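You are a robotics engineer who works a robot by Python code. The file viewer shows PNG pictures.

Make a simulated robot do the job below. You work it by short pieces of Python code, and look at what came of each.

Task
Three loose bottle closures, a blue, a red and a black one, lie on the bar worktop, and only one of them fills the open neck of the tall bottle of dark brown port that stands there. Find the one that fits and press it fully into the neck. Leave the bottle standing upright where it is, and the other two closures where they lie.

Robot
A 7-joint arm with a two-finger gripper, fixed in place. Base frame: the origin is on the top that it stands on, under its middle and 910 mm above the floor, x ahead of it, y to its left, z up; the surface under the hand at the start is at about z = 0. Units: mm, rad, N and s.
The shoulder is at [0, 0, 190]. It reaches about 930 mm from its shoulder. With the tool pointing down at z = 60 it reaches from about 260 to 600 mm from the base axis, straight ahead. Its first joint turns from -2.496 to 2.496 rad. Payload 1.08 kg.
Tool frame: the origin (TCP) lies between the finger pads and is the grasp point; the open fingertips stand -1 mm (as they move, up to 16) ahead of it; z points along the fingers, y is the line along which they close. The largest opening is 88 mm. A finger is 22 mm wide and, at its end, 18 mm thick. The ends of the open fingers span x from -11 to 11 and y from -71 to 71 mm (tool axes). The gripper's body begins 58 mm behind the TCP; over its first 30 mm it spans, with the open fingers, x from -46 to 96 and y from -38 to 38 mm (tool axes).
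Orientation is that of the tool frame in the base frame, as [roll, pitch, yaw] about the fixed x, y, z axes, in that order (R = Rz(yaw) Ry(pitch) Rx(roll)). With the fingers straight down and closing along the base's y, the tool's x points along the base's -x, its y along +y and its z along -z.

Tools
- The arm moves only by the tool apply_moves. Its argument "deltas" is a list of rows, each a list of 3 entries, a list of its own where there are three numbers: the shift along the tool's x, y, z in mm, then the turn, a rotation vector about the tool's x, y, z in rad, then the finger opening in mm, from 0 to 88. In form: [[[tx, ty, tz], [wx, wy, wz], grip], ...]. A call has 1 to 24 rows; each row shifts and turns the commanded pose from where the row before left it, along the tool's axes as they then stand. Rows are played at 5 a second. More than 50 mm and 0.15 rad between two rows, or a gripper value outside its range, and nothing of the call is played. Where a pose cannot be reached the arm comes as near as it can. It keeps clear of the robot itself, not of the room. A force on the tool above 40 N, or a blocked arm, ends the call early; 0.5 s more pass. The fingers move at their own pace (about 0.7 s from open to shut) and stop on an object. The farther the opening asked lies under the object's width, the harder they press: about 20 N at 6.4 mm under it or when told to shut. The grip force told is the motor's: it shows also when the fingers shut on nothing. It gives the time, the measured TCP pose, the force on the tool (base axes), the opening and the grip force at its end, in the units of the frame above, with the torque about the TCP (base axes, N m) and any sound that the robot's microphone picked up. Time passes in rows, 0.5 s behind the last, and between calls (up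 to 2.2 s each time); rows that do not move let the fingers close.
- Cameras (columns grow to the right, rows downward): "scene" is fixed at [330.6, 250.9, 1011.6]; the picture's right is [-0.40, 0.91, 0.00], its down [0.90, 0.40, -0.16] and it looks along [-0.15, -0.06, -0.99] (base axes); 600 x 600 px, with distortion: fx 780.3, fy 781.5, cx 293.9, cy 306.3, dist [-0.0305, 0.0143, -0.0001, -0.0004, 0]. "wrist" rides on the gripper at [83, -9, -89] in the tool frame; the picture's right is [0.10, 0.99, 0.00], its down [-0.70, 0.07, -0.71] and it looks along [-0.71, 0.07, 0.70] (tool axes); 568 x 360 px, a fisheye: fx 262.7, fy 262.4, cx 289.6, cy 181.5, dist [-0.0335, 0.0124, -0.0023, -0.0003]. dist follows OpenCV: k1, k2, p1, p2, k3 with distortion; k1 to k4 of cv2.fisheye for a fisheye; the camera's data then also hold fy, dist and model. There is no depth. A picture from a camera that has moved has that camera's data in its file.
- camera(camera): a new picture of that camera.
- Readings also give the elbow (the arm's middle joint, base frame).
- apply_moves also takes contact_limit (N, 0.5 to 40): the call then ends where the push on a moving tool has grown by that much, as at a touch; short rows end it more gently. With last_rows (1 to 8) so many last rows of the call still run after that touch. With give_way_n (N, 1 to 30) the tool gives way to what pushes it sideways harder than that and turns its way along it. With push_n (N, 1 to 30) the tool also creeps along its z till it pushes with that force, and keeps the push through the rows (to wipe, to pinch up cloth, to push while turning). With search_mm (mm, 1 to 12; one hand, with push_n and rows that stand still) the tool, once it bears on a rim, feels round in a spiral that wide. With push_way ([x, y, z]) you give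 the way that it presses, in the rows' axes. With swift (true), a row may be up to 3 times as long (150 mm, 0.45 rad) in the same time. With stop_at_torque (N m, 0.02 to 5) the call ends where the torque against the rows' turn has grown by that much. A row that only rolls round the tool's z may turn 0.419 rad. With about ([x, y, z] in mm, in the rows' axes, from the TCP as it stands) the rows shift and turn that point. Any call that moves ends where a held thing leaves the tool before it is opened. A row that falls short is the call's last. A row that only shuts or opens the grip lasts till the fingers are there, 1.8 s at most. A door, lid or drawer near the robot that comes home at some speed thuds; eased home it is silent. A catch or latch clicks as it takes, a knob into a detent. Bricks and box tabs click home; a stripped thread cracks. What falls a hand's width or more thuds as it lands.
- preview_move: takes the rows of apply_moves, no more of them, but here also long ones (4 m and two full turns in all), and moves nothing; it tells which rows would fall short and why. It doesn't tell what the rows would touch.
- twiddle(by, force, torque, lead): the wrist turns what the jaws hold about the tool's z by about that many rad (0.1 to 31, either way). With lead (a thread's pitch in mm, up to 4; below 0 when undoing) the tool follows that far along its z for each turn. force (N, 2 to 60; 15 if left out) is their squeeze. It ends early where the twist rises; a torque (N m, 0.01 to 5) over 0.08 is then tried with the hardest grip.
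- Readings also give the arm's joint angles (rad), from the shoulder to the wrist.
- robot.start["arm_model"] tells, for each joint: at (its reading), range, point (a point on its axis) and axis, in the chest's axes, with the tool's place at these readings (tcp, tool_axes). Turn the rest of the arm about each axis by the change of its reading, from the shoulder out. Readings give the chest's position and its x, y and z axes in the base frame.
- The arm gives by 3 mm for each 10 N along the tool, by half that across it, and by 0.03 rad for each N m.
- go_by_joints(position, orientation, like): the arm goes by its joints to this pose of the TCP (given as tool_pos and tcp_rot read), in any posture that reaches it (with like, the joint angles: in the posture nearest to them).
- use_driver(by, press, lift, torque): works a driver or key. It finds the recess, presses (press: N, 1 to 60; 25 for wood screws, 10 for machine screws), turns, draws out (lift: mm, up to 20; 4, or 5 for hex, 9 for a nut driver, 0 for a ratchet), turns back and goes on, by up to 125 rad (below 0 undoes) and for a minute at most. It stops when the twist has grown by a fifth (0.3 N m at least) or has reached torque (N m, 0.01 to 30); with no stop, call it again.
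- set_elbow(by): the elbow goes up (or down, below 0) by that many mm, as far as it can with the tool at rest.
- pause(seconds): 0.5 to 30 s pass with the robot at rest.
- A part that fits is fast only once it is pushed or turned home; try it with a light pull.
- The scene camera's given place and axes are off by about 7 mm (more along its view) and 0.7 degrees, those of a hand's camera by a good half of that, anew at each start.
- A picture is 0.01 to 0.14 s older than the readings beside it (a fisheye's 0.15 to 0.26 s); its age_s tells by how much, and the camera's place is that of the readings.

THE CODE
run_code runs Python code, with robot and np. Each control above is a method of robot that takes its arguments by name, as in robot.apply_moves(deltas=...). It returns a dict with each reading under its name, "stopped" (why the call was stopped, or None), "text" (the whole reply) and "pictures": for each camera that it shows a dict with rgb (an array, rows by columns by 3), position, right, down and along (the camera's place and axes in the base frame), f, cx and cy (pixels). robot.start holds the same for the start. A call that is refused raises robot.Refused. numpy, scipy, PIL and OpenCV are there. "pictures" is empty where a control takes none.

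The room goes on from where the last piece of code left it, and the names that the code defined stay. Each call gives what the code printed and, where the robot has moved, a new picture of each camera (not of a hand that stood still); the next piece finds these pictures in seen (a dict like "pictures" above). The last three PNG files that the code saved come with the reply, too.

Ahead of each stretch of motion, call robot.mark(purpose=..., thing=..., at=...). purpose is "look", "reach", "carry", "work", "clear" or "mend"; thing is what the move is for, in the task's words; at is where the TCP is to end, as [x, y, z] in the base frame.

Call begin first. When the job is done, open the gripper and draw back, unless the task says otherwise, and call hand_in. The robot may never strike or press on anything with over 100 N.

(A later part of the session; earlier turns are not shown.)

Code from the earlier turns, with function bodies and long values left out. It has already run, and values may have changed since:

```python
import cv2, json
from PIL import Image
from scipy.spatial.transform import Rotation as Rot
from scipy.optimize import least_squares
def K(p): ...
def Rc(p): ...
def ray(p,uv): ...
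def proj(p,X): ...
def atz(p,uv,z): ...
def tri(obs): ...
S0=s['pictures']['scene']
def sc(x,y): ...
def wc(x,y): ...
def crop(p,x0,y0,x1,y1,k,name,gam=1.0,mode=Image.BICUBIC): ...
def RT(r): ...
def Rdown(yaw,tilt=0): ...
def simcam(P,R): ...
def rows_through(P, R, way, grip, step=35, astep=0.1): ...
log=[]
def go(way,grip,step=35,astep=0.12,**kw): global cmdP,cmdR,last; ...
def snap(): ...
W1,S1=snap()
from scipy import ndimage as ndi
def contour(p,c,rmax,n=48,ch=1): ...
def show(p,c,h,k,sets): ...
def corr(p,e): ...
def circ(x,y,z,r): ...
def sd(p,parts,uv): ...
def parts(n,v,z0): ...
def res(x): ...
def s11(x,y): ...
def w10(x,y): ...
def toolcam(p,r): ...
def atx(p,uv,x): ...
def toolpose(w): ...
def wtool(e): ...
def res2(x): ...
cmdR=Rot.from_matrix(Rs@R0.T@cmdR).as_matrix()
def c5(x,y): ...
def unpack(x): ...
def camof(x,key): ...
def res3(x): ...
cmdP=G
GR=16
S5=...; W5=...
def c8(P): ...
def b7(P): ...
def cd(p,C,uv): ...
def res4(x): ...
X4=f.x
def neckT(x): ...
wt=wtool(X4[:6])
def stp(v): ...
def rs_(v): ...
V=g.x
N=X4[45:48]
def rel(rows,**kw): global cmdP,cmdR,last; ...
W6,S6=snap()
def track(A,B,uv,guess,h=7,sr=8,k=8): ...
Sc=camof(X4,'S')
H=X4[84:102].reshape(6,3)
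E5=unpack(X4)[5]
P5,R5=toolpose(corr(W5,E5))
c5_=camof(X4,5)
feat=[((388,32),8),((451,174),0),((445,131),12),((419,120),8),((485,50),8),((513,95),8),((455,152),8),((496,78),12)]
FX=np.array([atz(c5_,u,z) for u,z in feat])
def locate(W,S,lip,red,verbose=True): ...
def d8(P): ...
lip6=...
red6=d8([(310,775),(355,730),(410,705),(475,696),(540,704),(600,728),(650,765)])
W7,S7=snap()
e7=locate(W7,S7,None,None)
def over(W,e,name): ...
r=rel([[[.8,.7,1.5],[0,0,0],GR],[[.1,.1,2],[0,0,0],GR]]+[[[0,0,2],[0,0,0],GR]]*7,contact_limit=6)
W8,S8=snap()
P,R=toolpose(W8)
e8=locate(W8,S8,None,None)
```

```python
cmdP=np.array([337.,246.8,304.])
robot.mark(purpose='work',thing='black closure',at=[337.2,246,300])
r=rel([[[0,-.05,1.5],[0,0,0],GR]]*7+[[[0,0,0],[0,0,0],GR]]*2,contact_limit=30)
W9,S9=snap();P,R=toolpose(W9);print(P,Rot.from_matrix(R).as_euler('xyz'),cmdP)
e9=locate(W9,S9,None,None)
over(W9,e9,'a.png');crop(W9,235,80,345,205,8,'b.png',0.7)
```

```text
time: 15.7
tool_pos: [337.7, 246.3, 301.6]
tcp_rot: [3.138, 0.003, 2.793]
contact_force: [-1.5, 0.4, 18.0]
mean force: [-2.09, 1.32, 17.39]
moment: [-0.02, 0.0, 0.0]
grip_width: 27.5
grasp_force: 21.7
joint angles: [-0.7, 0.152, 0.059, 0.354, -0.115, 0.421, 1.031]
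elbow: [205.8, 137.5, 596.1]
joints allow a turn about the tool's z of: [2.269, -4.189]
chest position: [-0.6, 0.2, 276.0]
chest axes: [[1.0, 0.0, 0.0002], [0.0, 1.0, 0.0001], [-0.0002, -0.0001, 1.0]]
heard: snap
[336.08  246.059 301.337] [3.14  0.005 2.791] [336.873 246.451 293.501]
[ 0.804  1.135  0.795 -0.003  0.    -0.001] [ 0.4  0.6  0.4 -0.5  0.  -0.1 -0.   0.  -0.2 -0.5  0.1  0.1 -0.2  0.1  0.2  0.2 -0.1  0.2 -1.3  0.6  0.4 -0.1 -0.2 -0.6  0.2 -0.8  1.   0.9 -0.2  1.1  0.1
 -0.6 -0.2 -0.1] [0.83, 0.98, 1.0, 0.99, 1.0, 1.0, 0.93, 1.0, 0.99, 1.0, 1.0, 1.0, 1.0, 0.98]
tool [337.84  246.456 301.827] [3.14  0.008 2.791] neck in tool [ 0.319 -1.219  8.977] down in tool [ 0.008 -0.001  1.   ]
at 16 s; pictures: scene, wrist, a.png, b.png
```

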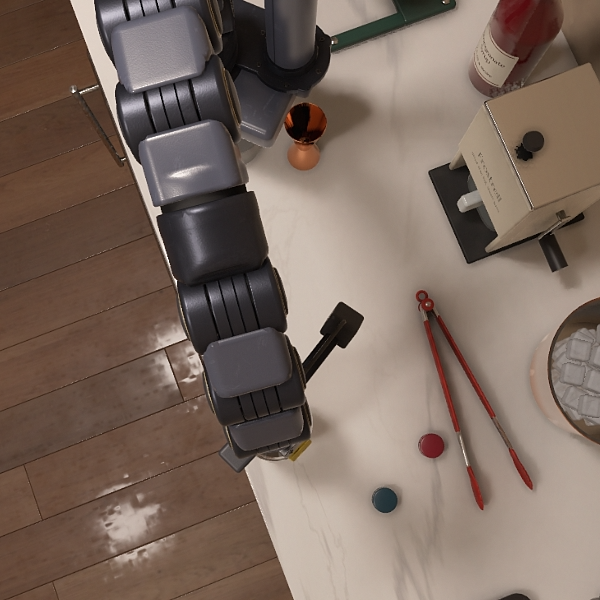

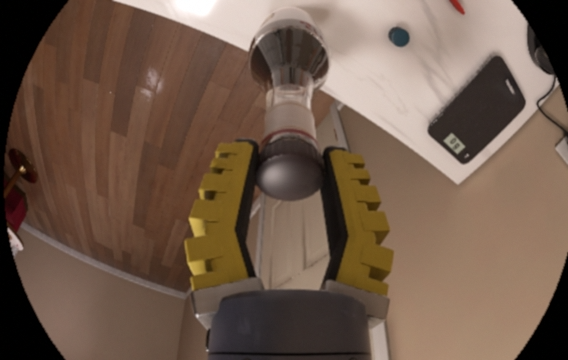

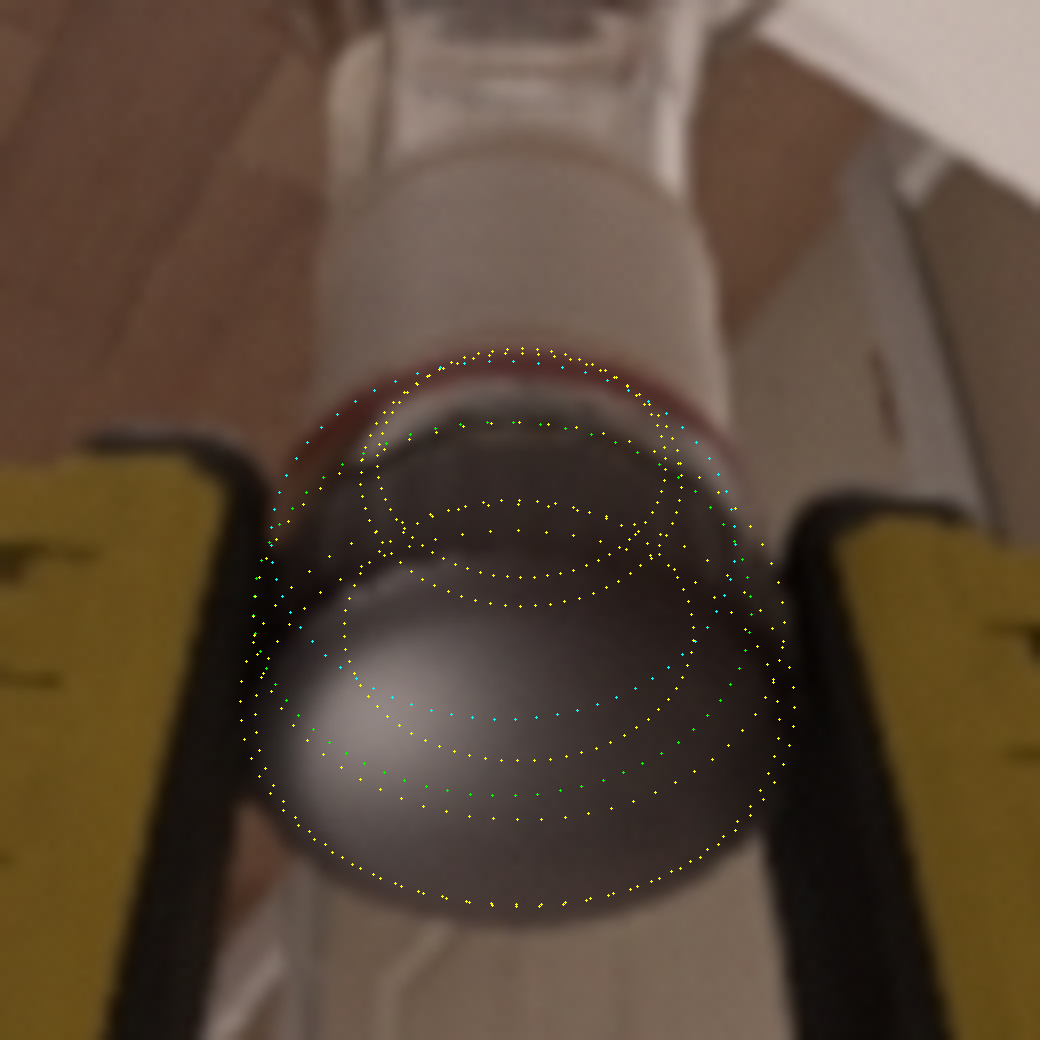

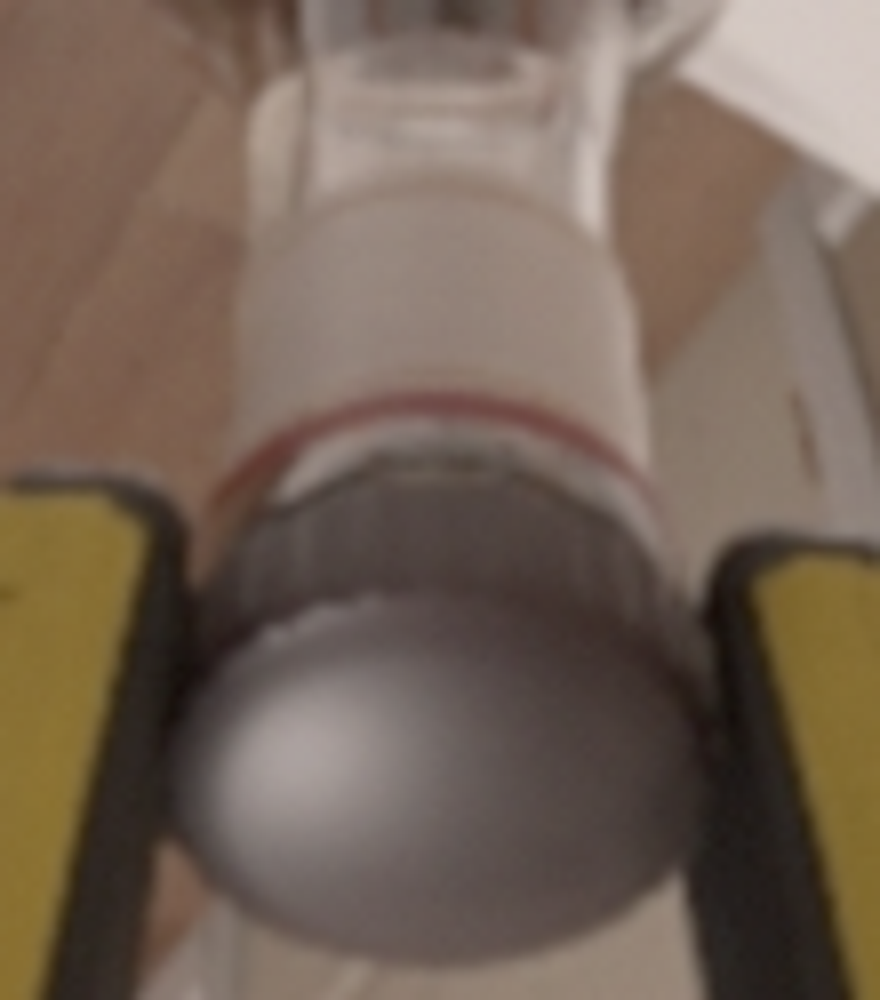

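```python
r=rel([[[.1,0,1.5],[0,0,0],GR]]*3+[[[0,0,0],[0,0,0],GR]]*2,contact_limit=14)
W10,S10=snap();P,R=toolpose(W10);print(P,Rot.from_matrix(R).as_euler('xyz'),cmdP)
e10=locate(W10,S10,None,None,False)
def prof(W):
    a=W['rgb'][:,286:294].astype(float).mean(1);t=np.arange(95,210,.05)
    f=lambda y:ndi.map_coordinates(y,[t],order=3)
    red=f(a[:,0]/(a[:,1]+1));m=(t>118)&(t<142);w=np.clip(red[m]-red[m].max()*.5-np.median(red[m])*.5,0,None);vr=(t[m]*w).sum()/w.sum()
    g=np.gradient(f(a[:,1]));m=t>190;vf=t[m][g[m].argmax()]
    zr=atx(wt,(290,vr),.5+15.5)[2];zf=atx(wt,(290,vf),.5-15.8)[2]
    return np.array([vr,vf,zr,zf,zr-zf])
for W in (W8,W9,W10): print(prof(W))
Image.fromarray(np.hstack([((show(W,(290,155),50,5,[])/255.)**.6*255).astype(np.uint8) for W in (W8,W9,W10)])).save('a.png')
```

```text
time: 16.9
tool_pos: [336.7, 245.7, 293.7]
tcp_rot: [3.14, 0.005, 2.791]
contact_force: [0.9, 0.2, 10.6]
mean force: [1.46, 1.04, 11.37]
moment: [0.0, -0.04, -0.08]
grip_width: 27.1
grasp_force: 22.3
joint angles: [-0.698, 0.154, 0.058, 0.361, -0.115, 0.41, 1.035]
elbow: [209.8, 143.4, 592.5]
joints allow a turn about the tool's z of: [2.269, -4.189]
chest position: [-0.5, 0.2, 276.0]
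chest axes: [[1.0, 0.0, 0.0001], [0.0, 1.0, 0.0001], [-0.0001, -0.0001, 1.0]]
[337.046 245.533 294.836] [3.141 0.005 2.79 ] [336.588 246.546 289.001]
tool [337.389 246.602 293.913] [3.14  0.009 2.79 ] neck in tool [-0.218 -1.192  1.067] down in tool [ 0.009 -0.002  1.   ]
[125.841 198.15   18.408  -0.79   19.197]
[130.019 200.65   14.709  -2.489  17.198]
[139.093 209.95    7.258  -8.577  15.835]
at 17 s; pictures: scene, wrist, a.png
```

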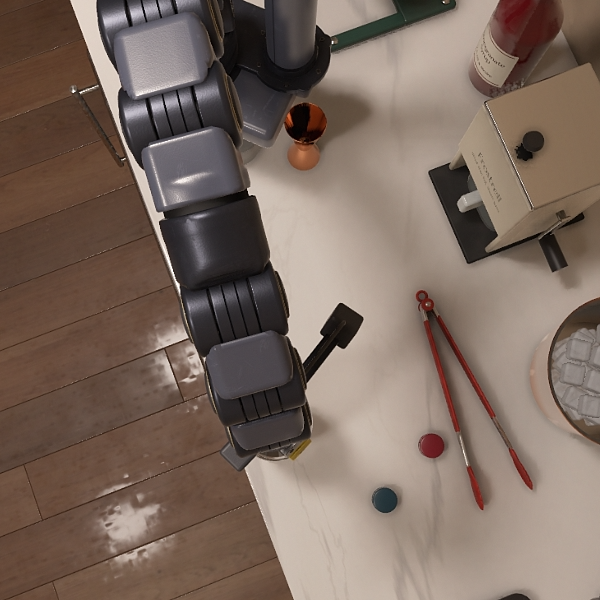

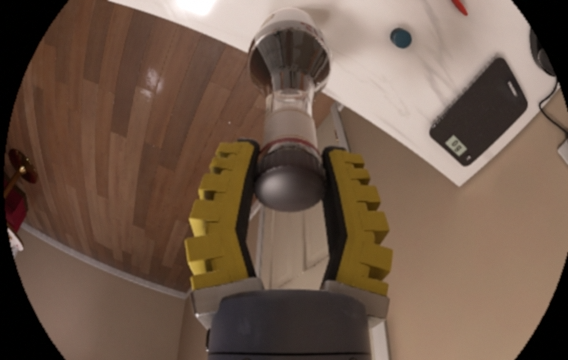

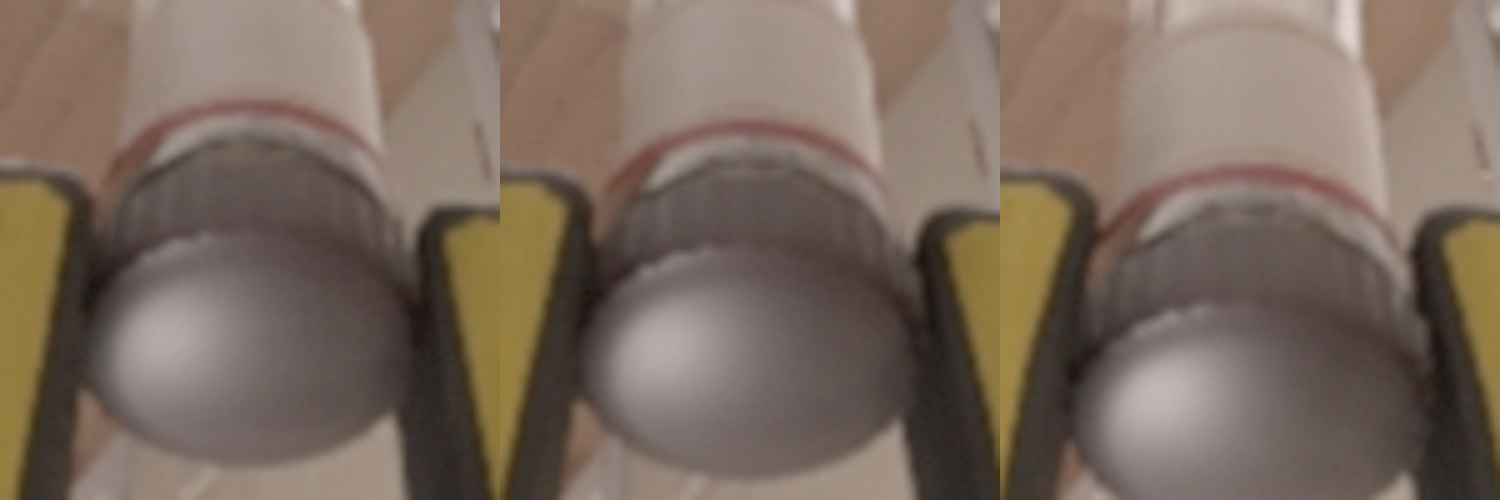

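```python
def prof(W,xo=.5):
    a=W['rgb'][:,286:294].astype(float).mean(1);t=np.arange(95,225,.05)
    f=lambda y:ndi.map_coordinates(y,[t],order=3)
    red=f(a[:,0]/(a[:,1]+1));m=(t>118)&(t<145);w=np.clip(red[m]-red[m].max()*.5-np.median(red[m])*.5,0,None);vr=(t[m]*w).sum()/w.sum()
    g=np.gradient(f(a[:,1]));m=t>190;vf=t[m][g[m].argmax()]
    zr=atx(wt,(290,vr),xo+15.5)[2];zf=atx(wt,(290,vf),xo-15.8)[2]
    return np.array([vr,vf,zr,zf,zr-zf])
for W in (W8,W9,W10): print(prof(W))
import matplotlib;matplotlib.use('Agg');import matplotlib.pyplot as plt
fig,ax=plt.subplots(6,1,figsize=(12,12),sharex=True)
for a_,(W,u0,xo) in zip(ax,[(W5,287,-.2),(W6,294,.4),(W7,292,1.3),(W8,290,.5),(W9,290,.5),(W10,290,.3)]):
    a=W['rgb'][:,u0-4:u0+5].astype(float).mean(1);v=np.arange(85,175)
    z=np.array([atx(wt,(u0,q),xo+15.5)[2] for q in v]);rr=(a[v,0]/(a[v,1]+1))*(a[v,2]/(a[v,1]+1));i=rr[:60].argmax()
    w=rr[i-2:i+3]-rr[i-2:i+3].min();z0=(z[i-2:i+3]*w).sum()/w.sum()
    for c,col in enumerate('rgb'): a_.plot(z0-z,a[v,c],col+'.-')
    a_.grid();a_.set_xlim(-8,25)
plt.savefig('a.png',dpi=90)
crop(W10,245,120,335,220,10,'b.png',0.55)
crop(W1,228,210,278,255,20,'c.png',0.6)
```

```text
[125.841 198.15   18.408  -0.79   19.198]
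[130.019 200.65   14.709  -2.489  17.198]
[139.093 211.5     7.258  -9.558  16.816]
Traceback (most recent call last):
  File "code24", line 10, in <module>
    import matplotlib;matplotlib.use('Agg');import matplotlib.pyplot as plt
    ^^^^^^^^^^^^^^^^^
ModuleNotFoundError: No module named 'matplotlib'
at 17 s; pictures: none, as the robot has not moved
```

```python
def unwrap(W,cam,c,zr,r=15.6,k=20):
    th=np.linspace(-1.1,1.1,220);h=np.arange(22,-6,-1/k)
    T,Hh=np.meshgrid(th,h);Q=np.c_[c[0]+r*np.cos(T.ravel()),c[1]+r*np.sin(T.ravel()),zr-Hh.ravel()]
    uv=proj(cam,Q).astype(np.float32).reshape(*T.shape,2)
    a=cv2.remap(W['rgb'],uv[...,0],uv[...,1],cv2.INTER_CUBIC);a=((a/255.)**.6*255).astype(np.uint8)
    for z in range(-4,22,2):
        y=int((22-z)*k);cv2.line(a,(0,y),(12,y),(0,255,0),1);cv2.putText(a,str(z),(14,y+4),0,.4,(0,255,0))
    return a
T=[]
for W,c,u0 in [(W5,(-.2,-2.1),287),(W6,(.4,2.45),294),(W7,(1.3,.85),292),(W8,(.5,-.3),290),(W9,(.5,-.3),290),(W10,(.3,-.3),290)]:
    a=W['rgb'][:,u0-4:u0+5].astype(float).mean(1);v=np.arange(88,145);rr=a[v,0]*a[v,2]/(a[v,1]+1)**2;i=rr.argmax();w=rr[i-3:i+4]-rr[i-3:i+4].min();vr=(v[i-3:i+4]*w).sum()/w.sum()
    zr=atx(wt,(u0,vr),c[0]+15.6)[2];print(vr,zr);T.append(unwrap(W,wt,c,zr))
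Image.fromarray(np.hstack(T)).save('a.png')
crop(W10,245,120,335,220,10,'b.png',0.55)
crop(W1,228,210,278,255,20,'c.png',0.6)
```

```text
96.37796697645972 51.86023646848233
107.27992295927304 37.80600201090509
110.3131831701425 32.559152073335525
126.09822076022068 18.020251880091607
130.20018944790536 14.403923704730914
139.24993505548937 7.274043400271708
at 17 s; pictures: a.png, b.png, c.png
```

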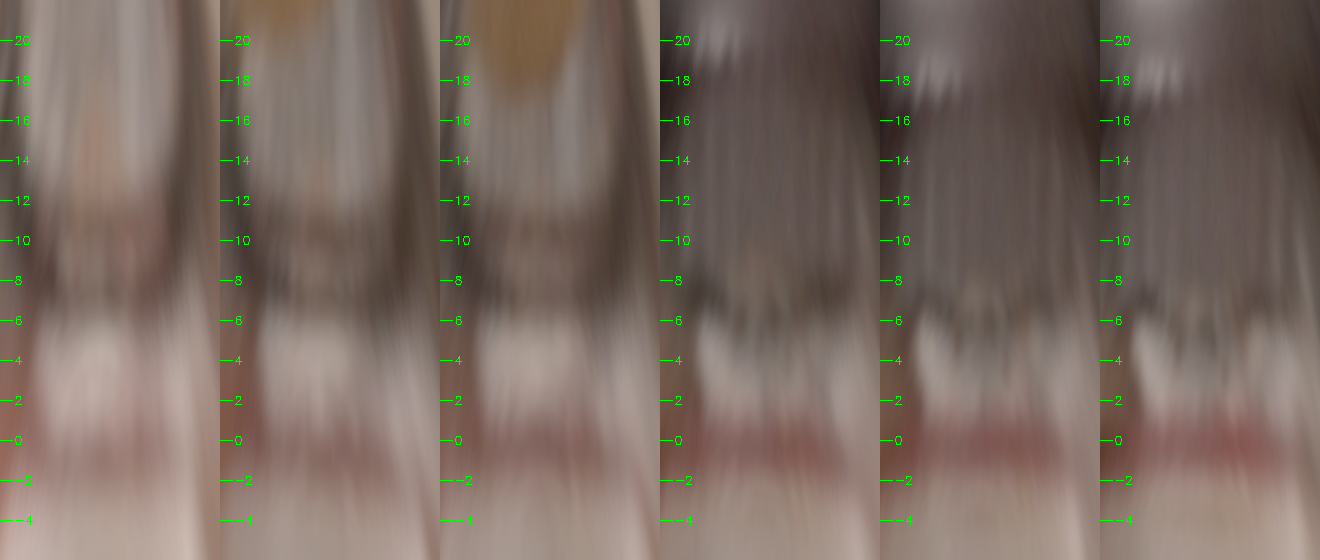

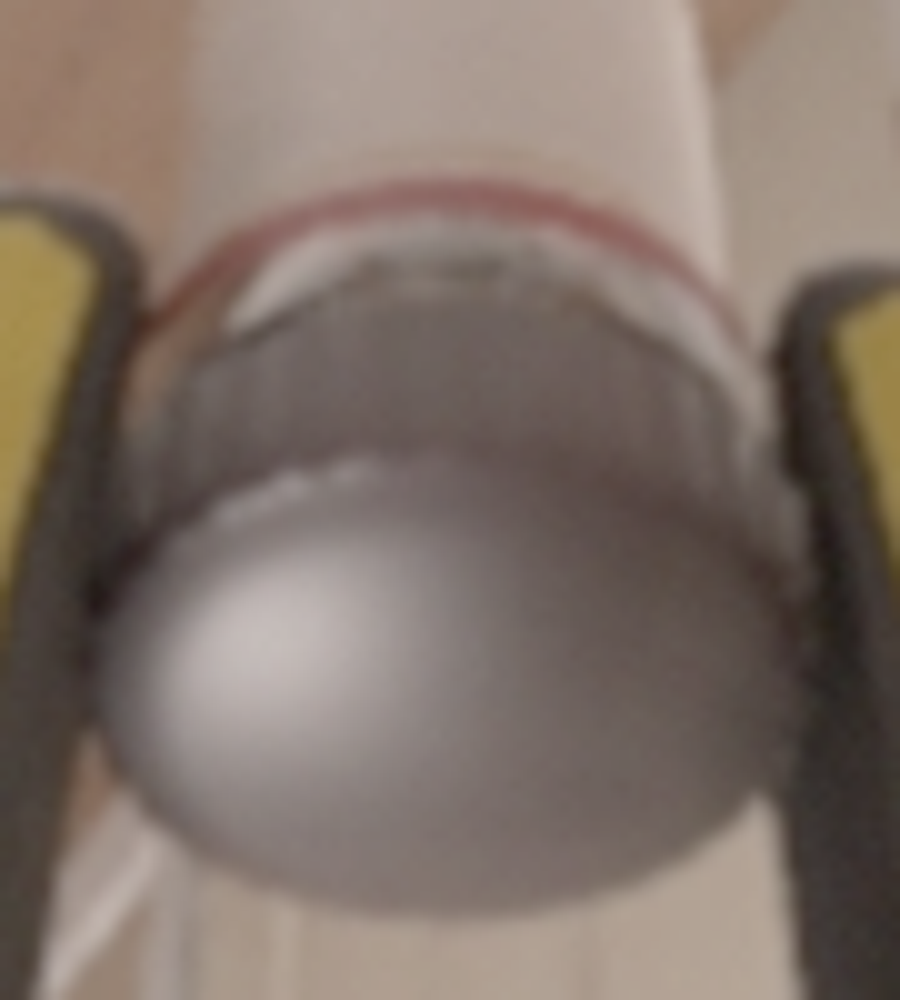

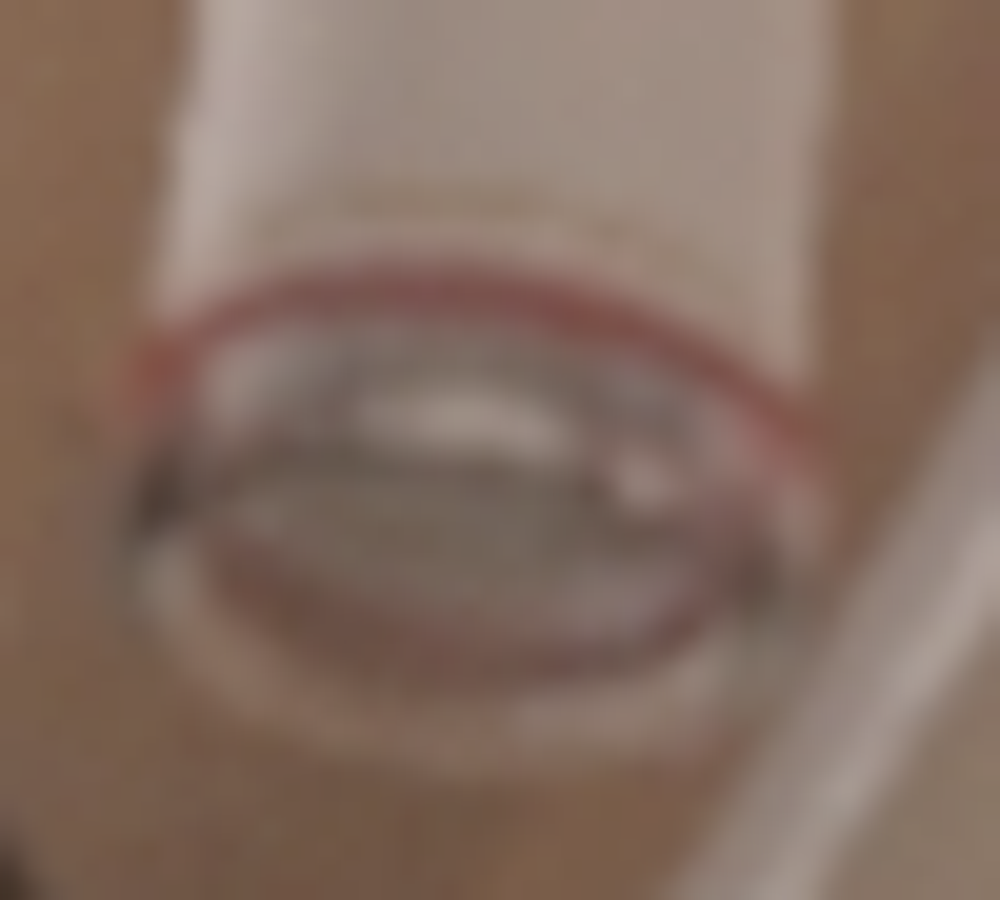

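```python
robot.mark(purpose='work',thing='black closure',at=[337,246,328])
Z=[0,0,0]
r=rel([[[0,0,-4.5],Z,GR],[Z,Z,44],[[0,0,-14],Z,44],[[0,0,-14],Z,44],[[0,0,-6.5],Z,40],[Z,Z,0]])
W11,S11=snap();P,R=toolpose(W11);print(P,Rot.from_matrix(R).as_euler('xyz'),cmdP)
e11=locate(W11,S11,None,None,False)
crop(W11,235,70,345,195,8,'b.png',0.65)
```

```text
time: 18.9
tool_pos: [336.4, 246.1, 327.2]
tcp_rot: [-3.141, 0.0, 2.79]
contact_force: [0.9, 0.5, 0.2]
moment: [0.0, -0.02, 0.0]
grip_width: 0.0
grasp_force: 10.9
joint angles: [-0.7, 0.145, 0.056, 0.333, -0.105, 0.457, 1.025]
elbow: [198.1, 137.2, 608.7]
joints allow a turn about the tool's z of: [2.094, -4.189]
chest position: [-0.5, 0.2, 276.0]
chest axes: [[1.0, 0.0, 0.0], [0.0, 1.0, 0.0], [0.0, 0.0, 1.0]]
[335.985 244.961 328.696] [-3.138  0.002  2.789] [336.615 246.619 328.001]
tool [336.72  245.74  328.611] [-3.139  0.005  2.791] neck in tool [-0.391 -0.051 35.767] down in tool [0.005 0.003 1.   ]
at 19 s; pictures: scene, wrist, b.png
```

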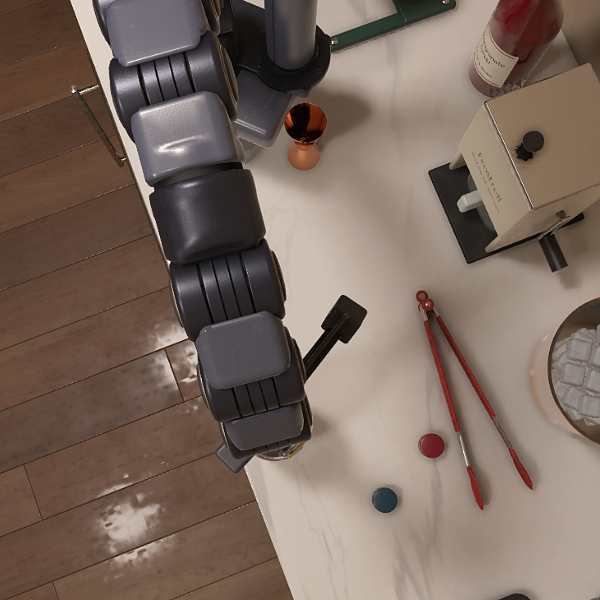

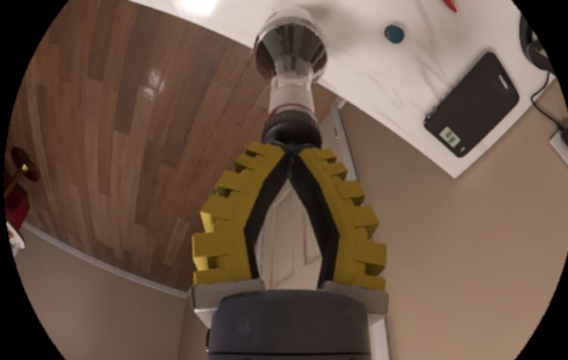

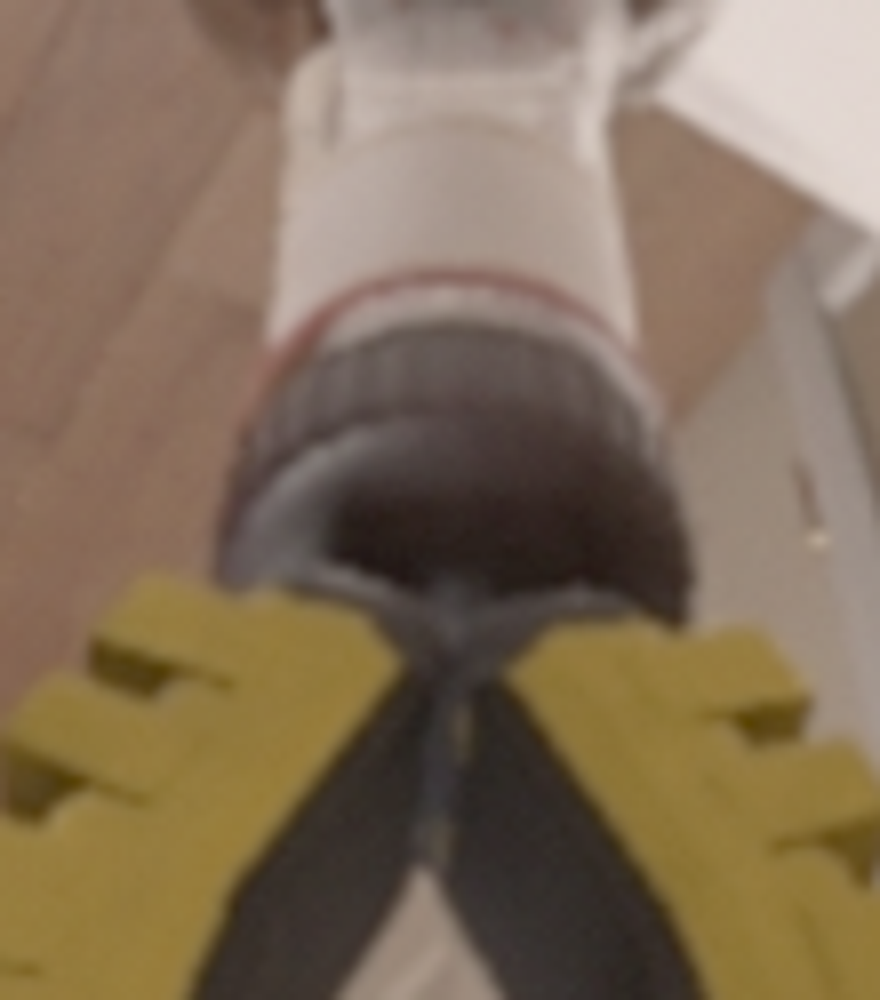

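```python
robot.mark(purpose='work',thing='black closure',at=[337,246,315])
r=rel([[[0,0,5],Z,0],[[0,0,4],Z,0],[[0,0,2],Z,0]]+[[[0,0,1.5],Z,0]]*7+[[Z,Z,0]]*2,contact_limit=27)
W12,S12=snap();P,R=toolpose(W12);print(P,Rot.from_matrix(R).as_euler('xyz'),cmdP)
e12=locate(W12,S12,None,None,False)
crop(W12,235,70,345,195,8,'b.png',0.65)
def strips(L):
    T=[]
    for W,c,u0 in L:
        a=W['rgb'][:,u0-4:u0+5].astype(float).mean(1);v=np.arange(88,145);rr=a[v,0]*a[v,2]/(a[v,1]+1)**2*(a[v,0]>60);i=rr.argmax();w=rr[i-2:i+3]-rr[i-2:i+3].min();vr=(v[i-2:i+3]*w).sum()/w.sum()
        zr=atx(wt,(u0,vr),c[0]+15.6)[2];print(vr,zr);T.append(unwrap(W,wt,c,zr))
    Image.fromarray(np.hstack(T)).save('a.png')
strips([(W7,(1.3,.85),292),(W8,(.5,-.3),290),(W9,(.5,-.3),290),(W10,(.3,-.3),290),(W11,(0,.6),291),(W12,(.3,0),290)])
```

```text
time: 21.5
tool_pos: [336.9, 247.5, 316.9]
tcp_rot: [3.135, 0.004, 2.79]
contact_force: [-2.7, -2.9, 23.5]
mean force: [-2.94, -2.0, 23.91]
moment: [-0.06, 0.08, 0.01]
grip_width: 0.0
grasp_force: 14.7
joint angles: [-0.696, 0.147, 0.054, 0.344, -0.103, 0.438, 1.026]
elbow: [198.3, 136.6, 604.6]
joints allow a turn about the tool's z of: [2.269, -4.189]
chest position: [-0.6, 0.2, 276.0]
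chest axes: [[1.0, 0.0, 0.0003], [0.0, 1.0, 0.0002], [-0.0003, -0.0002, 1.0]]
[337.862 246.585 316.033] [3.135 0.006 2.79 ] [336.6   246.579 306.501]
tool [337.957 246.777 317.277] [3.136 0.01  2.79 ] neck in tool [ 0.493 -1.692 24.418] down in tool [ 0.01  -0.006  1.   ]
110.37705033852393 32.48922843020303
126.08601324639478 18.031276909648255
130.19837961598122 14.40548150425495
139.2682852050097 7.259715225376397
104.4188901083382 41.60889605903961
113.76489834872045 30.394922275054967
at 22 s; pictures: scene, wrist, b.png, a.png
```

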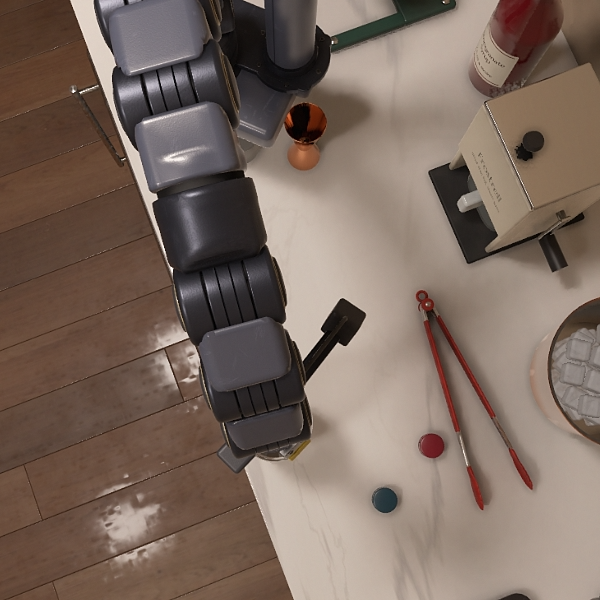

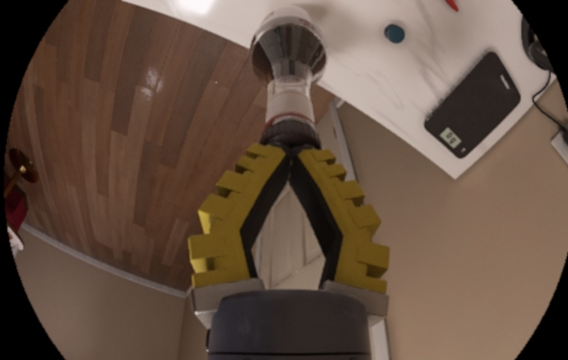

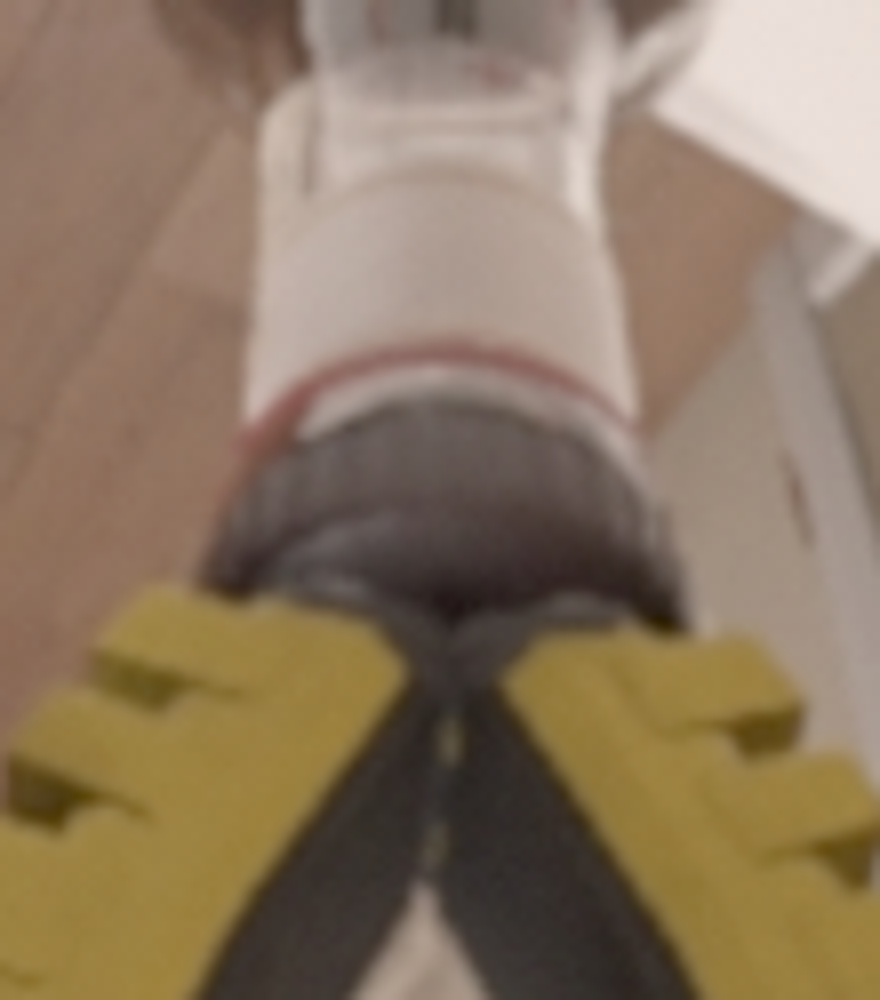

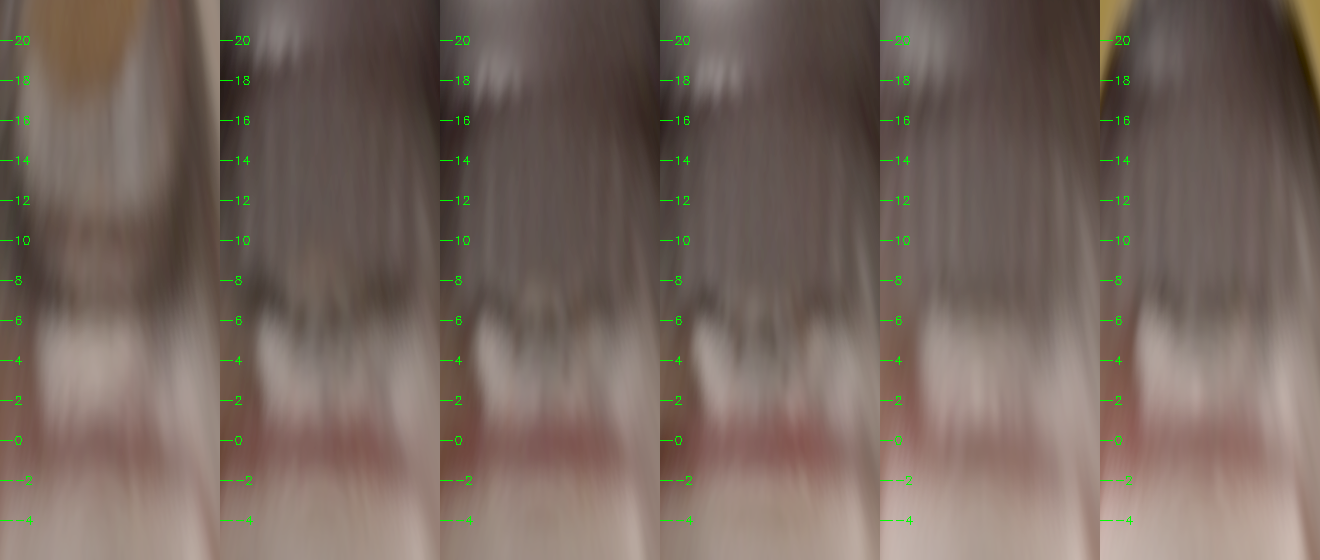

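```python
rows=[[[0,0,-5],Z,0],[[0,0,-6],Z,0],[[0,0,-12],Z,0],[[5,0,-14],Z,0],[[25,0,-5],Z,88],[[40,0,0],Z,88],[[35,0,0],Z,88],[[15,0,0],Z,88]]
end=cmdP+cmdR@np.sum([q[0] for q in rows],0)
pv=robot.preview_move(deltas=rows);print(pv['text'],end)
if 'every row is in reach' in pv['text']:
    robot.mark(purpose='clear',thing='black closure',at=end.round(1).tolist())
    rel(rows)
    W13,S13=snap();c=corr(W13,X4[:6]);u=proj(c,N)
    Image.fromarray(((show(W13,u-[0,10],40,12,[])/255.)**.65*255).astype(np.uint8)).save('a.png')
    Image.fromarray(np.vstack([S0['rgb'][370:530,220:480],S13['rgb'][370:530,220:480]])).resize((1040,1280),Image.BICUBIC).save('b.png')
    for n,q,h in [('bottle left',(245,425),8),('bottle low',(275,453),8),('red',(431,445),15),('blue',(385,500),15)]:
        v,m=track(S0,S13,q,q,h=h,sr=5);print(n,v-q,round(m,2))
```

```text
every row is in reach [223.904 287.805 348.501]
time: 23.5
tool_pos: [223.5, 288.4, 348.1]
tcp_rot: [-3.138, -0.002, 2.79]
contact_force: [0.5, -0.4, -0.4]
moment: [0.0, -0.01, -0.03]
grip_width: 87.8
grasp_force: 0.0
joint angles: [-0.864, 0.08, -0.042, 0.387, 0.084, 0.45, 1.216]
elbow: [109.2, 156.3, 633.9]
joints allow a turn about the tool's z of: [1.396, -4.712]
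chest position: [-0.5, 0.2, 276.0]
chest axes: [[1.0, 0.0, 0.0], [0.0, 1.0, 0.0], [0.0, 0.0, 1.0]]
bottle left [ 0.    -0.125] 1.0
bottle low [0. 0.] 0.99
red [0. 0.] 1.0
blue [0. 0.] 1.0
at 24 s; pictures: scene, wrist, a.png, b.png
```

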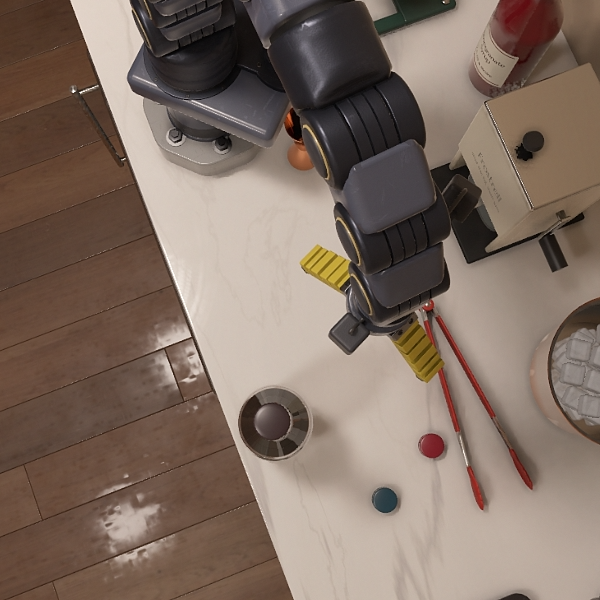

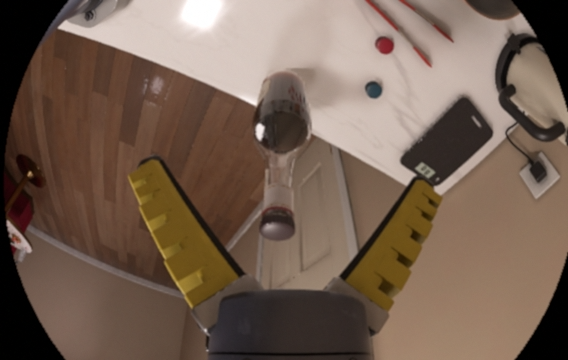

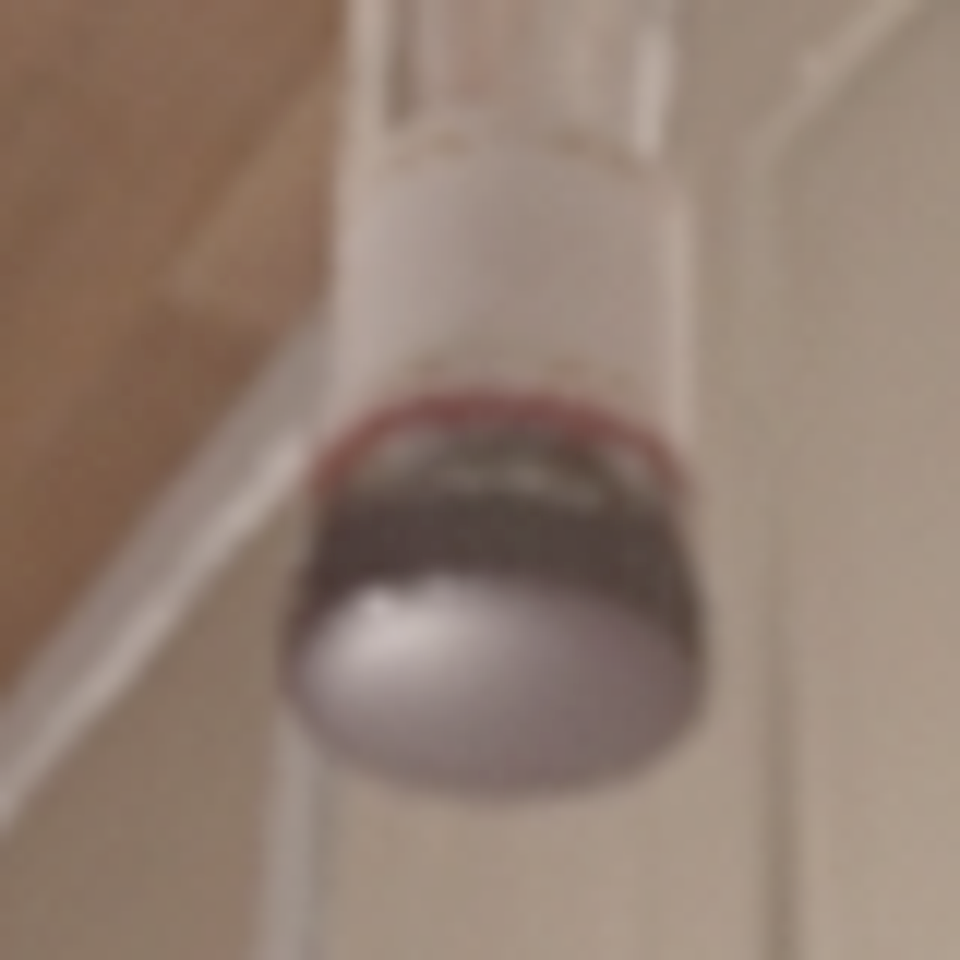

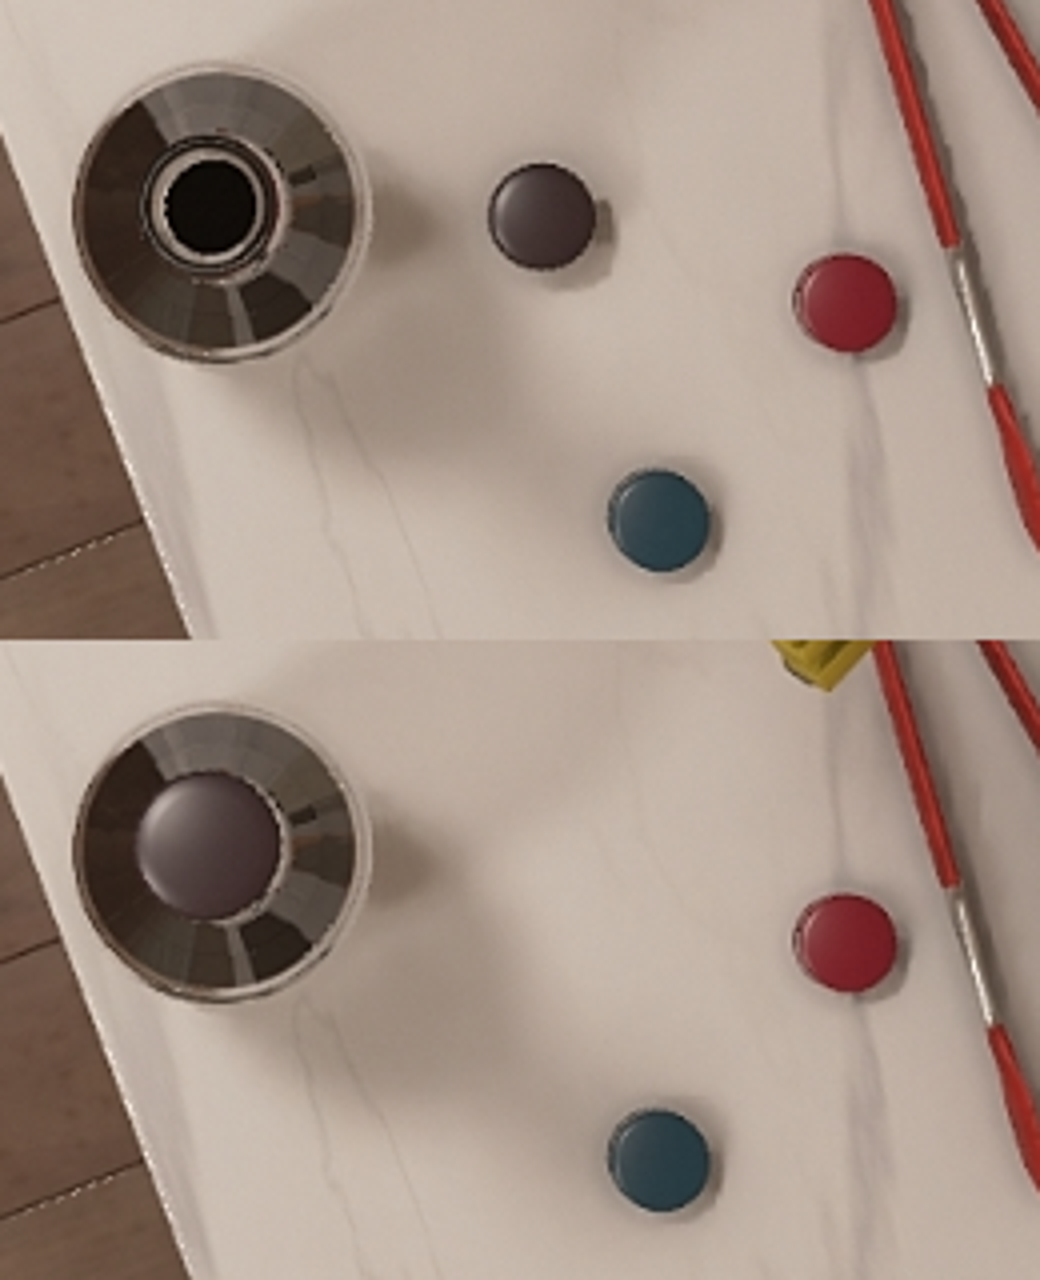

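Request:
hand_in()

```text
Handed in.
```

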